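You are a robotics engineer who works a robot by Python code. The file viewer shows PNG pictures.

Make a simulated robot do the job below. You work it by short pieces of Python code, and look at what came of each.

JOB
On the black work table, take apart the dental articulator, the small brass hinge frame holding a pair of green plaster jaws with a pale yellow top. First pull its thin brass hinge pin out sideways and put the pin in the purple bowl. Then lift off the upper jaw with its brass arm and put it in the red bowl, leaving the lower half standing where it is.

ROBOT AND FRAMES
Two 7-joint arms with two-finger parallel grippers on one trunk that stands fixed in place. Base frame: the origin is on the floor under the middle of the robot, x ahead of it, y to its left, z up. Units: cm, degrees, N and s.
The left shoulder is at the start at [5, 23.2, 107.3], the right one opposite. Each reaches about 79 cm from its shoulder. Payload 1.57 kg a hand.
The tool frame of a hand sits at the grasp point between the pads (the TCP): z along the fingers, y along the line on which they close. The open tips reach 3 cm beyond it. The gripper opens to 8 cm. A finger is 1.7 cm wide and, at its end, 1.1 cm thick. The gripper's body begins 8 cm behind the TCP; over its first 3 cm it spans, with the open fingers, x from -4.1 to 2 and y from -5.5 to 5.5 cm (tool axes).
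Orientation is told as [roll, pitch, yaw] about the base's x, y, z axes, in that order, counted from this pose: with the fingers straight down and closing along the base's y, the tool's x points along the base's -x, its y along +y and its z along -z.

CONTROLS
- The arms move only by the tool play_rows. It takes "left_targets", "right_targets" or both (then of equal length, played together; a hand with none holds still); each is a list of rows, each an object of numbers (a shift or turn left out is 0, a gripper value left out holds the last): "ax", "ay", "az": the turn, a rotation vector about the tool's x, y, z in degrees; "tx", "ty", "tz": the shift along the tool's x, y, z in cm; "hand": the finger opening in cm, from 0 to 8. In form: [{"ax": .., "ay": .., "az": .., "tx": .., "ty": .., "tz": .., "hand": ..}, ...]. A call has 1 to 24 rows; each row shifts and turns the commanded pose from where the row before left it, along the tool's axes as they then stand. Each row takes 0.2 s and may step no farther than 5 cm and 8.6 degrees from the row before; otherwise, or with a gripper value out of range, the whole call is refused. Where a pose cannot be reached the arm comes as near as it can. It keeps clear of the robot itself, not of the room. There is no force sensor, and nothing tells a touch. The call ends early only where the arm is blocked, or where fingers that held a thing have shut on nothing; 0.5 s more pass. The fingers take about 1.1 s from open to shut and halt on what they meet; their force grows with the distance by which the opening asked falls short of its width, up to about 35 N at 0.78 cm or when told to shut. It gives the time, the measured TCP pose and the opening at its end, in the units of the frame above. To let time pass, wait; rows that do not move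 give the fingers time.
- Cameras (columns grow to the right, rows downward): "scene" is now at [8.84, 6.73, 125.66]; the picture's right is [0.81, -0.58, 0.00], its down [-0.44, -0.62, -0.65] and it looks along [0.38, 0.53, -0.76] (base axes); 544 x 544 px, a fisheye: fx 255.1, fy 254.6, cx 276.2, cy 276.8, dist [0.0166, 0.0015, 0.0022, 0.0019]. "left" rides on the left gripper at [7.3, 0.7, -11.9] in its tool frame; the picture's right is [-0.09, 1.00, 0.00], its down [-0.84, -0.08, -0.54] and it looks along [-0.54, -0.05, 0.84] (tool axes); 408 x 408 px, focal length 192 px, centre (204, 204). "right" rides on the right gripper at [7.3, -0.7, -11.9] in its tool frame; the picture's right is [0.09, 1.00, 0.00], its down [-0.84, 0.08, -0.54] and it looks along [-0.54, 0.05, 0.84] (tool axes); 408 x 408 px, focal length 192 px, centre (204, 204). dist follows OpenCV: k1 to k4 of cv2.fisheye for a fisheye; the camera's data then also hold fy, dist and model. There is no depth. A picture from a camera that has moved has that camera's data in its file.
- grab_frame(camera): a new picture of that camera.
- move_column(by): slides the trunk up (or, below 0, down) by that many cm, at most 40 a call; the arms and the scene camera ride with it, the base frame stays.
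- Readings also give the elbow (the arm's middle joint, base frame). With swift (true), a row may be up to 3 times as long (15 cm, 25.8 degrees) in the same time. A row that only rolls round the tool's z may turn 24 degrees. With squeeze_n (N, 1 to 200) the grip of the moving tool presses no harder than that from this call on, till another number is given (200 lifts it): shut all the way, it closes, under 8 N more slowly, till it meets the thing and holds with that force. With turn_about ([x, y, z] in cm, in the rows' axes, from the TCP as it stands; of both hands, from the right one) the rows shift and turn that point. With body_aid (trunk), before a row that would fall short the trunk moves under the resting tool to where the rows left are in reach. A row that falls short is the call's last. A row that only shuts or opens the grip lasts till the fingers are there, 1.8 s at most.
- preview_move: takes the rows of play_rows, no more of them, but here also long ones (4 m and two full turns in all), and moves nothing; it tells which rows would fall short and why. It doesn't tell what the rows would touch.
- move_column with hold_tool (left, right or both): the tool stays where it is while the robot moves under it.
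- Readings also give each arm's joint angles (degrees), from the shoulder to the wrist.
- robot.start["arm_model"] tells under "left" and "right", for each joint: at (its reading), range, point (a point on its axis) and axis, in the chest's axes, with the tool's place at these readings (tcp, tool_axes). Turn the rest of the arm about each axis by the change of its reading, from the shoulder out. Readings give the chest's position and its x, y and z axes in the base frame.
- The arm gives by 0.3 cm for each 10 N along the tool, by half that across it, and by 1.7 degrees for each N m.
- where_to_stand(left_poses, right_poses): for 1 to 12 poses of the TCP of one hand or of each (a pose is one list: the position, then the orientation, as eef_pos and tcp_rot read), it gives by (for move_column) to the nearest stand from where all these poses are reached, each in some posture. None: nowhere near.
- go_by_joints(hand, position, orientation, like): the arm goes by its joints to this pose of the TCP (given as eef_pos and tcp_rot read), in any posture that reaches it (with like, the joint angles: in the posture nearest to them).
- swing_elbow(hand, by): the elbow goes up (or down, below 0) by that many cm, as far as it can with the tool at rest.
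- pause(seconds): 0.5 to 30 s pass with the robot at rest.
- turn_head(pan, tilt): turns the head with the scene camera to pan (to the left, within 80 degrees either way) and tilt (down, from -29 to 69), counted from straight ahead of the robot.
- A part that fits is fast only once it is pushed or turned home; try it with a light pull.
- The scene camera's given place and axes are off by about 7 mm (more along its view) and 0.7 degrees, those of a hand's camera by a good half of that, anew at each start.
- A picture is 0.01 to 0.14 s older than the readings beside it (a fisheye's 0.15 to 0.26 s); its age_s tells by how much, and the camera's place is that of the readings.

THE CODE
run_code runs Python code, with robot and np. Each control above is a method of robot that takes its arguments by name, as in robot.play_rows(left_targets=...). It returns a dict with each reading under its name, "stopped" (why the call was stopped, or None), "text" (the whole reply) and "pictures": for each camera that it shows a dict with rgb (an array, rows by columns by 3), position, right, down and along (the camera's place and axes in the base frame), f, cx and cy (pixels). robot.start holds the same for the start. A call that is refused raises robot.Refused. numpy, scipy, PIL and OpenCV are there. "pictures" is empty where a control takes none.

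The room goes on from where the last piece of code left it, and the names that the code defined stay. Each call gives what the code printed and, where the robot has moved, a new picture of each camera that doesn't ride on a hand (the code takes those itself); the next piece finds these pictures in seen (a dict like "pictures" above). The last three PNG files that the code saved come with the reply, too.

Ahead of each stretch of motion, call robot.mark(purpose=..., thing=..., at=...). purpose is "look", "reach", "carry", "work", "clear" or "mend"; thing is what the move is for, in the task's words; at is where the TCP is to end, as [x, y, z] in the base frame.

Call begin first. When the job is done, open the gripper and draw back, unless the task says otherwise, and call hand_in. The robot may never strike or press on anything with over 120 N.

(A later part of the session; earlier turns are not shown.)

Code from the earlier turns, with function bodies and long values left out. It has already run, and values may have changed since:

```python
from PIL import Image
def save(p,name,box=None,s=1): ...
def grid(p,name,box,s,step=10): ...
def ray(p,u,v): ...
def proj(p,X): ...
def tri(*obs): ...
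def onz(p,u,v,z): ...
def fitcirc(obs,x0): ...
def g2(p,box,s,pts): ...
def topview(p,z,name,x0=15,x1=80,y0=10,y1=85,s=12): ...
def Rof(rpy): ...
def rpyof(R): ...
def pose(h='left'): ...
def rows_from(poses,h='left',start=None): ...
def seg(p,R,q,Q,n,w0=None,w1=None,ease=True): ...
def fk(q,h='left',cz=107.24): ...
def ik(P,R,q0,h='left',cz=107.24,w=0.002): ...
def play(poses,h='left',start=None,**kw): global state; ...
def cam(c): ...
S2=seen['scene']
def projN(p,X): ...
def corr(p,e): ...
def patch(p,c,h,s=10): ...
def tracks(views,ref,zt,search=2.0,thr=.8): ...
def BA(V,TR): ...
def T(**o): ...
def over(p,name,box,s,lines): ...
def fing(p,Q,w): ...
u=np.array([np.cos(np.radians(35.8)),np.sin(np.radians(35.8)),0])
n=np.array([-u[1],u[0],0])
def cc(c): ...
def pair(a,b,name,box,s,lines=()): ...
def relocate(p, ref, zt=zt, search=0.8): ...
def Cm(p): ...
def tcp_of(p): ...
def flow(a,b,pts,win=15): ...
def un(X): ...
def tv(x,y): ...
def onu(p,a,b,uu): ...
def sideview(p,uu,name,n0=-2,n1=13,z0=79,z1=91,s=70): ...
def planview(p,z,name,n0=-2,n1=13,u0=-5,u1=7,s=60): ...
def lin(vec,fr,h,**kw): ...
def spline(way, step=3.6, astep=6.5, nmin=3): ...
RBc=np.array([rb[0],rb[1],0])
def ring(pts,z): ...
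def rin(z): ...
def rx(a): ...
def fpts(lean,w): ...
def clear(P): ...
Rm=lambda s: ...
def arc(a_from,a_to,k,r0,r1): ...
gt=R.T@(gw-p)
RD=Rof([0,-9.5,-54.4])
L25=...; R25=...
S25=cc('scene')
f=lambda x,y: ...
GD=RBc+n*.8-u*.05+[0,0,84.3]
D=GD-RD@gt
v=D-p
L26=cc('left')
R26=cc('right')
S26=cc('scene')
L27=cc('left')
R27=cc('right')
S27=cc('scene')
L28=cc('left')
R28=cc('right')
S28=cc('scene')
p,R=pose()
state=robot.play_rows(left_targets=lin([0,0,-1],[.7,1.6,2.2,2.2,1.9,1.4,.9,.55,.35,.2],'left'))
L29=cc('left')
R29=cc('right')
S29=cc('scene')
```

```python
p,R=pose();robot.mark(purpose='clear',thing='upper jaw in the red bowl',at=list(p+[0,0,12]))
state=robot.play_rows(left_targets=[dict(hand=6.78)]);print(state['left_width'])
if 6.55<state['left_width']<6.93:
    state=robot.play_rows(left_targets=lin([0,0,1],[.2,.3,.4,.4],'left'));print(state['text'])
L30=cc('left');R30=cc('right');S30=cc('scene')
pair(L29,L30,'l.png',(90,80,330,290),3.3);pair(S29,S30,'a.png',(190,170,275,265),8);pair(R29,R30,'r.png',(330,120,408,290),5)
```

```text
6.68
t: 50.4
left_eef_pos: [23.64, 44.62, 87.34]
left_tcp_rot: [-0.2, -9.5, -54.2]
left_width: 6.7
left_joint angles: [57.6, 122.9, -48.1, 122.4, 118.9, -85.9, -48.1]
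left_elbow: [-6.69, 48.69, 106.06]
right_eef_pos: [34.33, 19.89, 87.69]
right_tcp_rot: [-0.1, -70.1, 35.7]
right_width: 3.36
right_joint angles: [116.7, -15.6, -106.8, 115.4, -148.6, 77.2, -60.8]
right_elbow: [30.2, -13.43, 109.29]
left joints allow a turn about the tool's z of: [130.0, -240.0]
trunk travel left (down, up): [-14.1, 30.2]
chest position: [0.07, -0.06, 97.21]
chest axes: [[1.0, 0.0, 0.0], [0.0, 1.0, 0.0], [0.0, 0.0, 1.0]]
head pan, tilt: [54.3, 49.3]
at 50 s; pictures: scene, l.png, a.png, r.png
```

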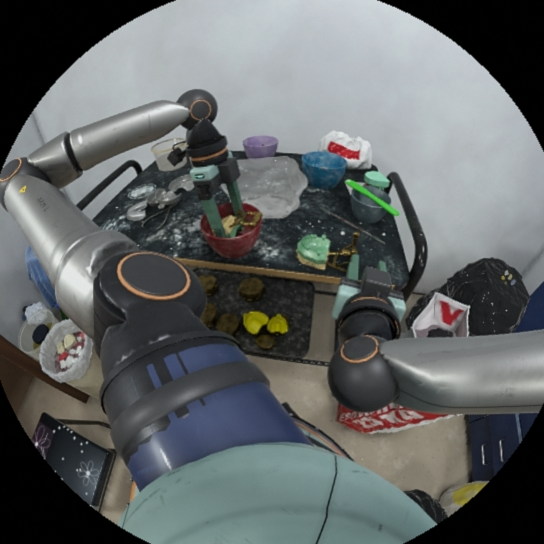

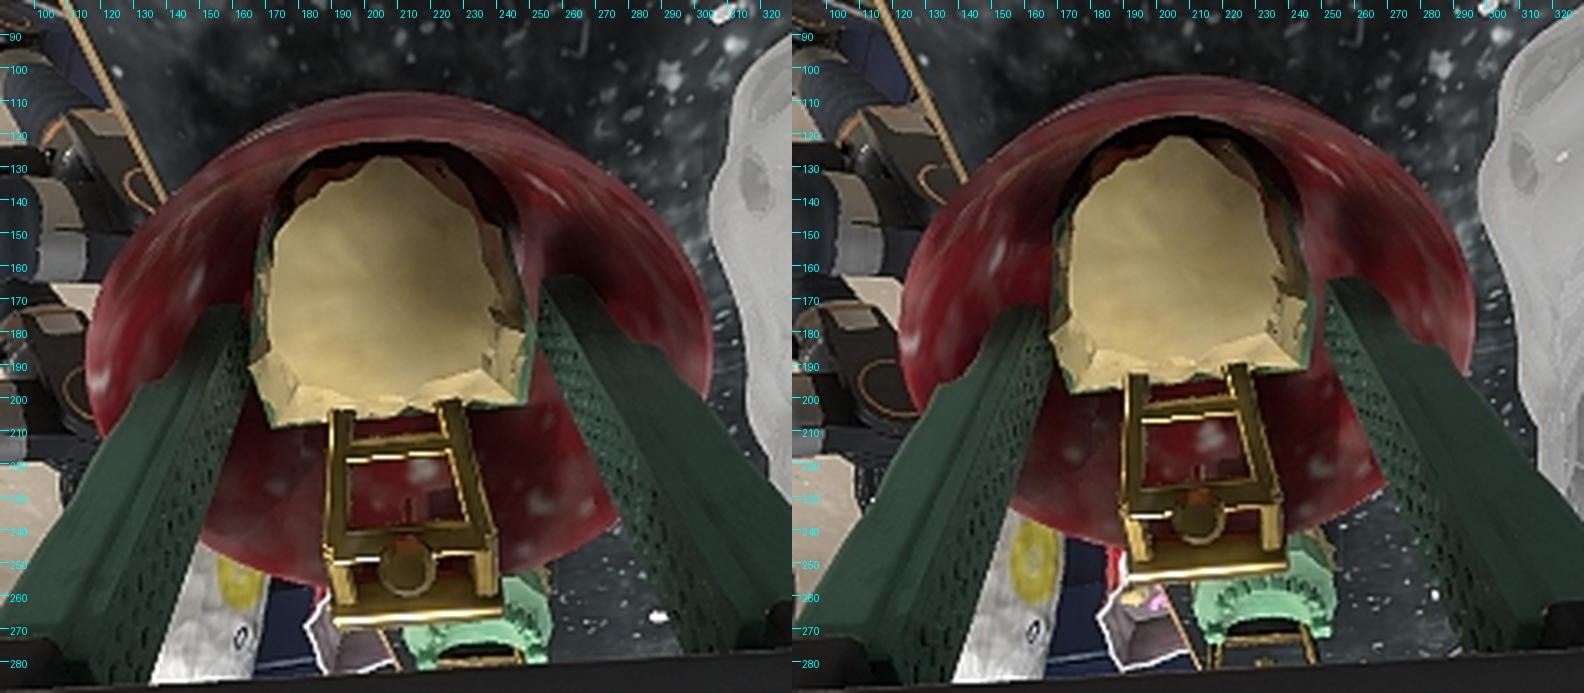

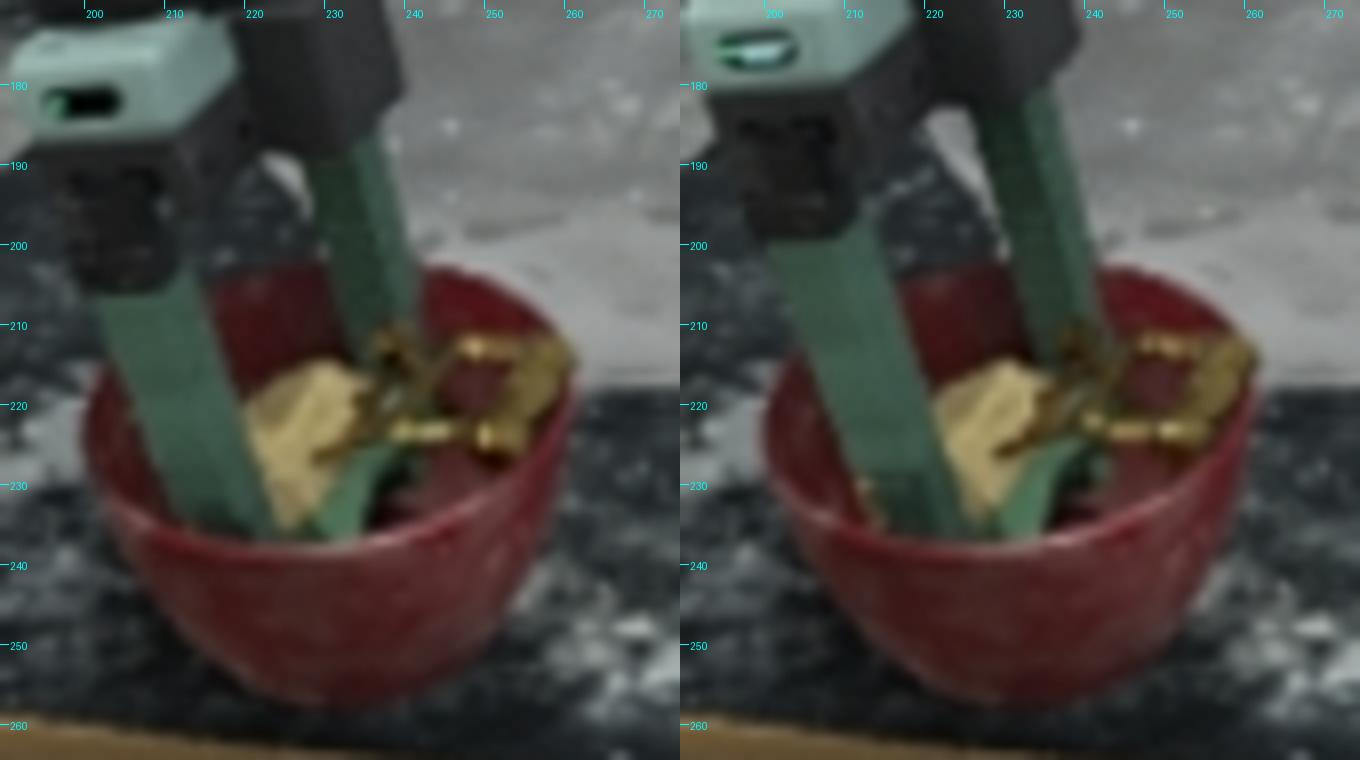

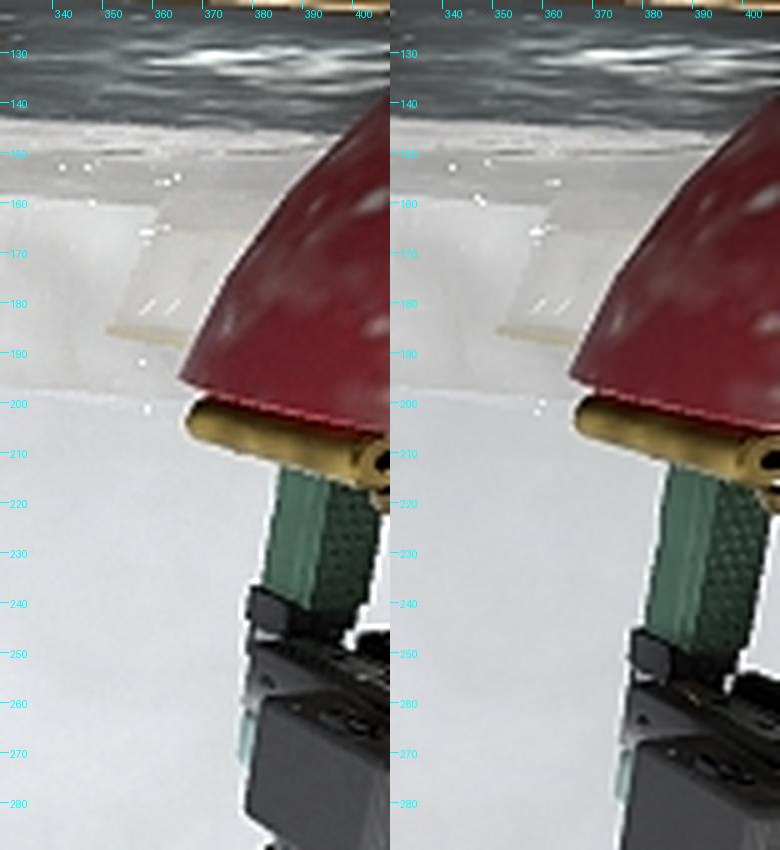

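```python
lr=lin([0,0,1],[.6,1.3,2,2.4,2.4,2,1.4,.6],'left')
for r,w in zip(lr[4:],(7.2,7.6,8,8)):r['hand']=w
vr=np.array([0,-9,6.]);rr_=lin(vr,[.05,.1,.16,.19,.19,.16,.1,.05],'right')
for r,w in zip(rr_[2:],(4,5,6,7,8,8)):r['hand']=w
pv=robot.preview_move(left_targets=lr,right_targets=rr_)['text'];print(pv)
if 'short' not in pv:
    robot.mark(purpose='clear',thing='upper jaw in the red bowl',at=list(pose()[0]+[0,0,12.7]))
    state=robot.play_rows(left_targets=lr,right_targets=rr_);print(state['text'])
L31=cc('left');R31=cc('right');S31=cc('scene')
save(L31,'l.png',None,2.5)
Image.fromarray(np.vstack([np.array(Image.fromarray(s['rgb']).crop((170,120,420,290)).resize((1000,680),Image.LANCZOS)) for s in (S2,S31)])).save('a.png')
save(R31['rgb'][::-1,::-1],'r.png',None,2.5)
```

```text
every row is in reach
t: 52.5
left_eef_pos: [23.62, 44.67, 99.95]
left_tcp_rot: [-0.1, -9.6, -54.2]
left_width: 7.99
left_joint angles: [43.6, 125.9, -18.9, 107.3, 132.5, -102.3, -48.6]
left_elbow: [-5.31, 47.31, 110.54]
right_eef_pos: [34.74, 10.98, 93.51]
right_tcp_rot: [0.0, -70.1, 35.9]
right_width: 8.01
right_joint angles: [124.7, 4.7, -101.8, 133.3, -143.2, 75.1, -64.5]
right_elbow: [29.6, -23.86, 113.74]
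left joints allow a turn about the tool's z of: [130.0, -230.0]
right joints allow a turn about the tool's z of: [280.0, -100.0]
trunk travel left (down, up): [-14.1, 30.2]
chest position: [0.07, -0.06, 97.2]
chest axes: [[1.0, 0.0, 0.0], [0.0, 1.0, -0.0001], [0.0, 0.0001, 1.0]]
head pan, tilt: [54.3, 49.3]
at 52 s; pictures: scene, l.png, a.png, r.png
```

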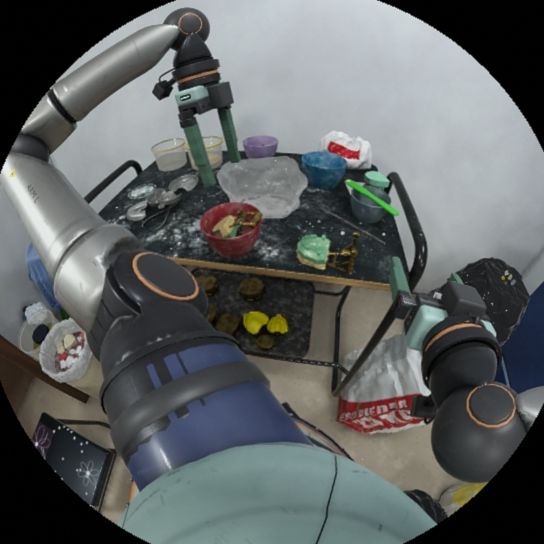

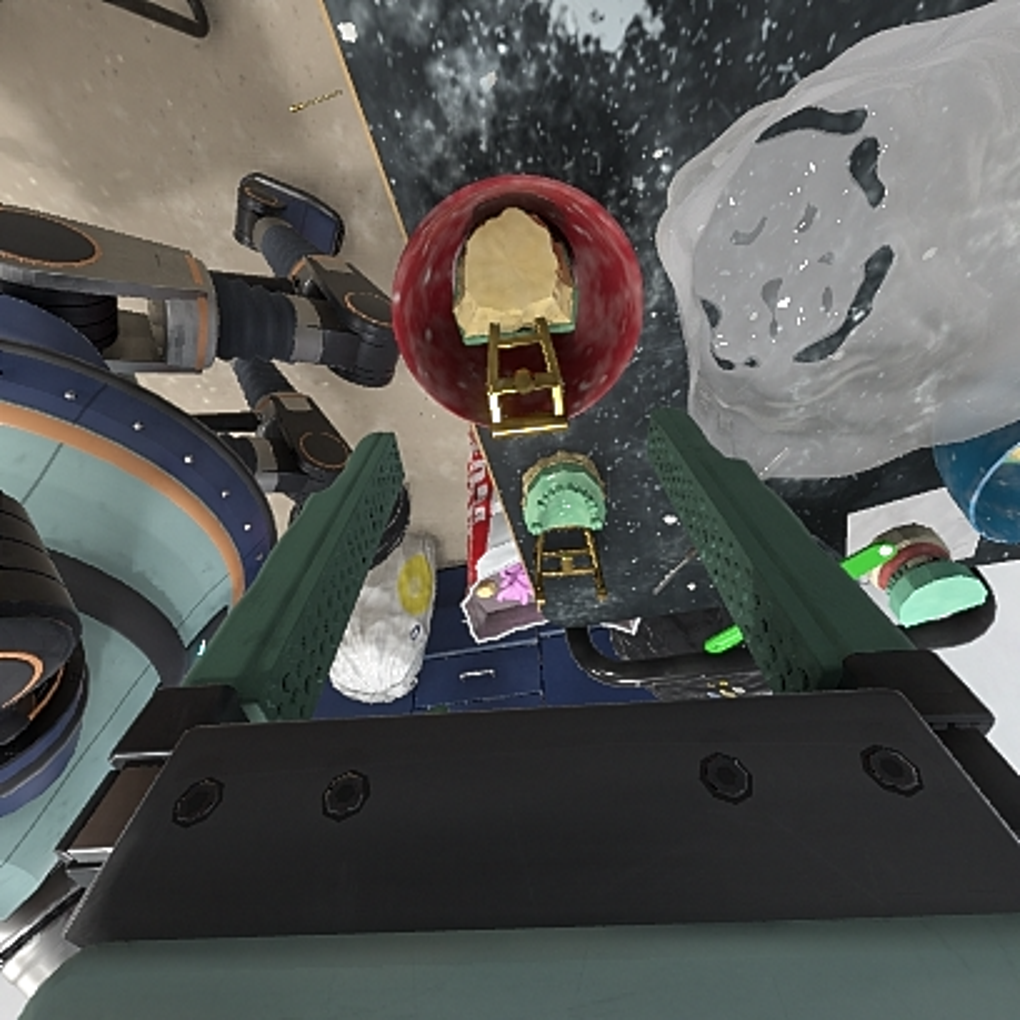

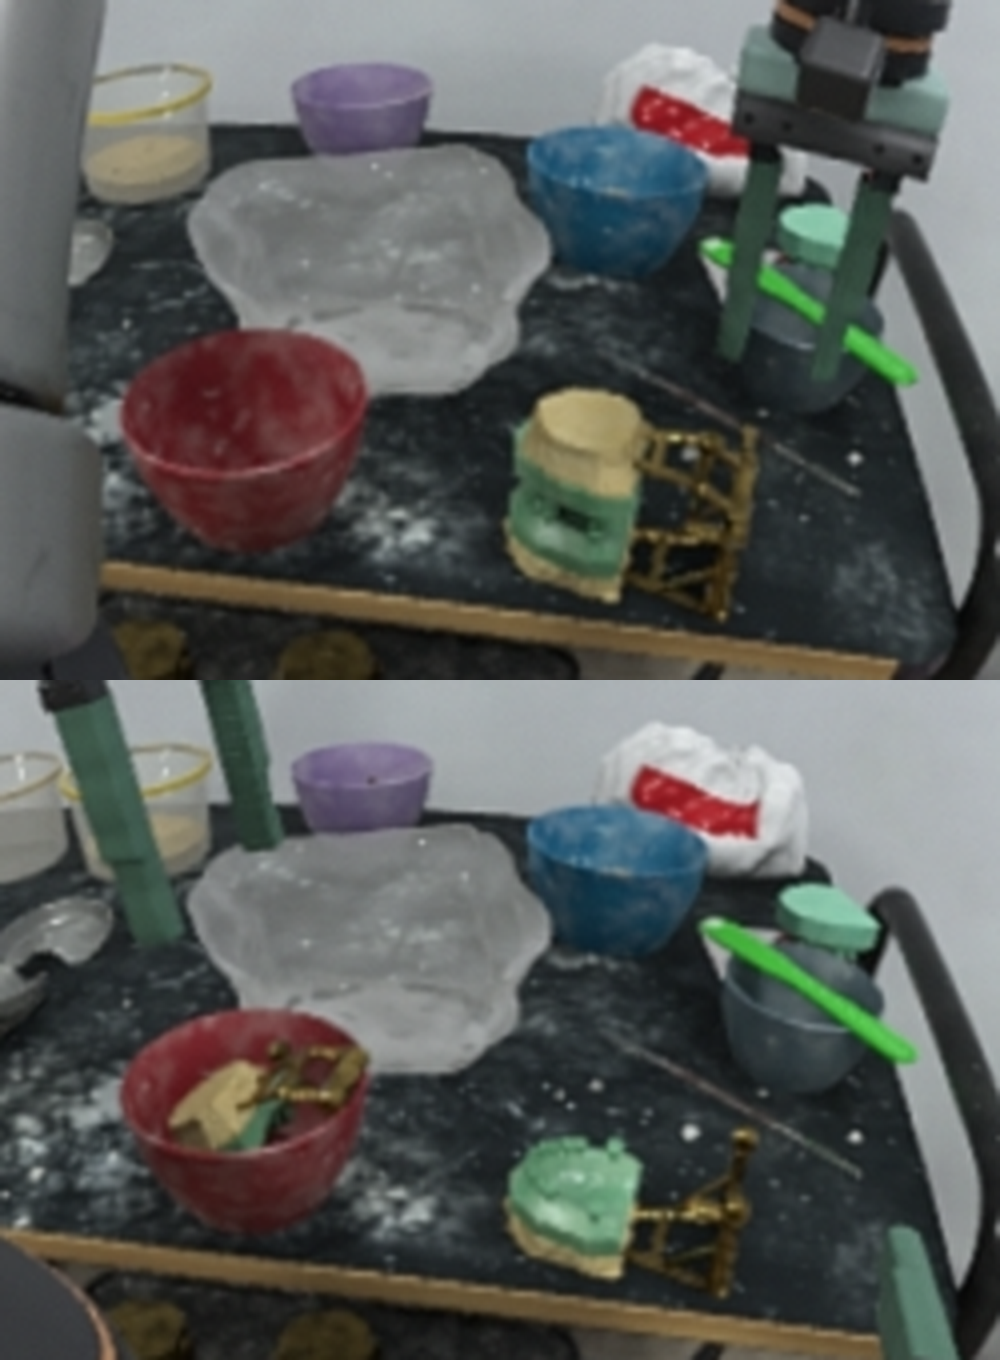

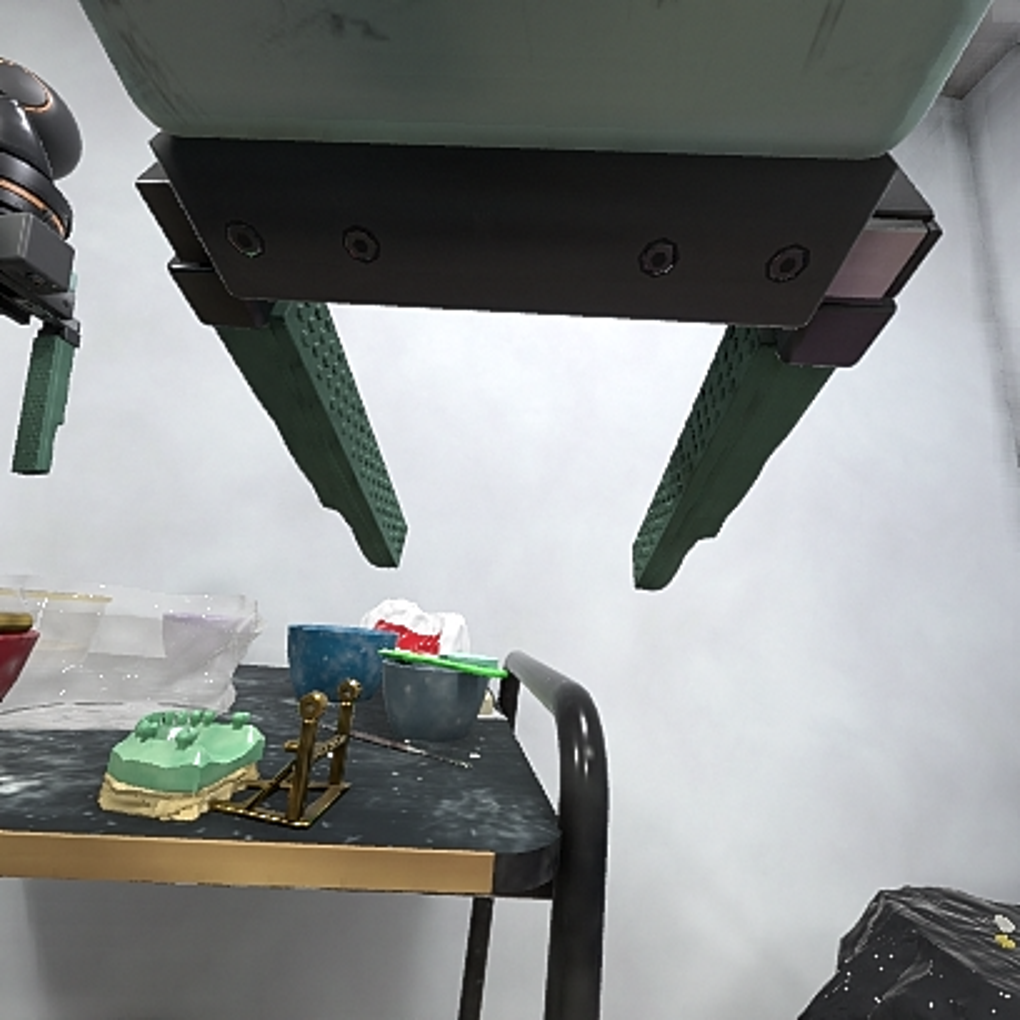

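Request:
hand_in()

```text
Handed in.
```

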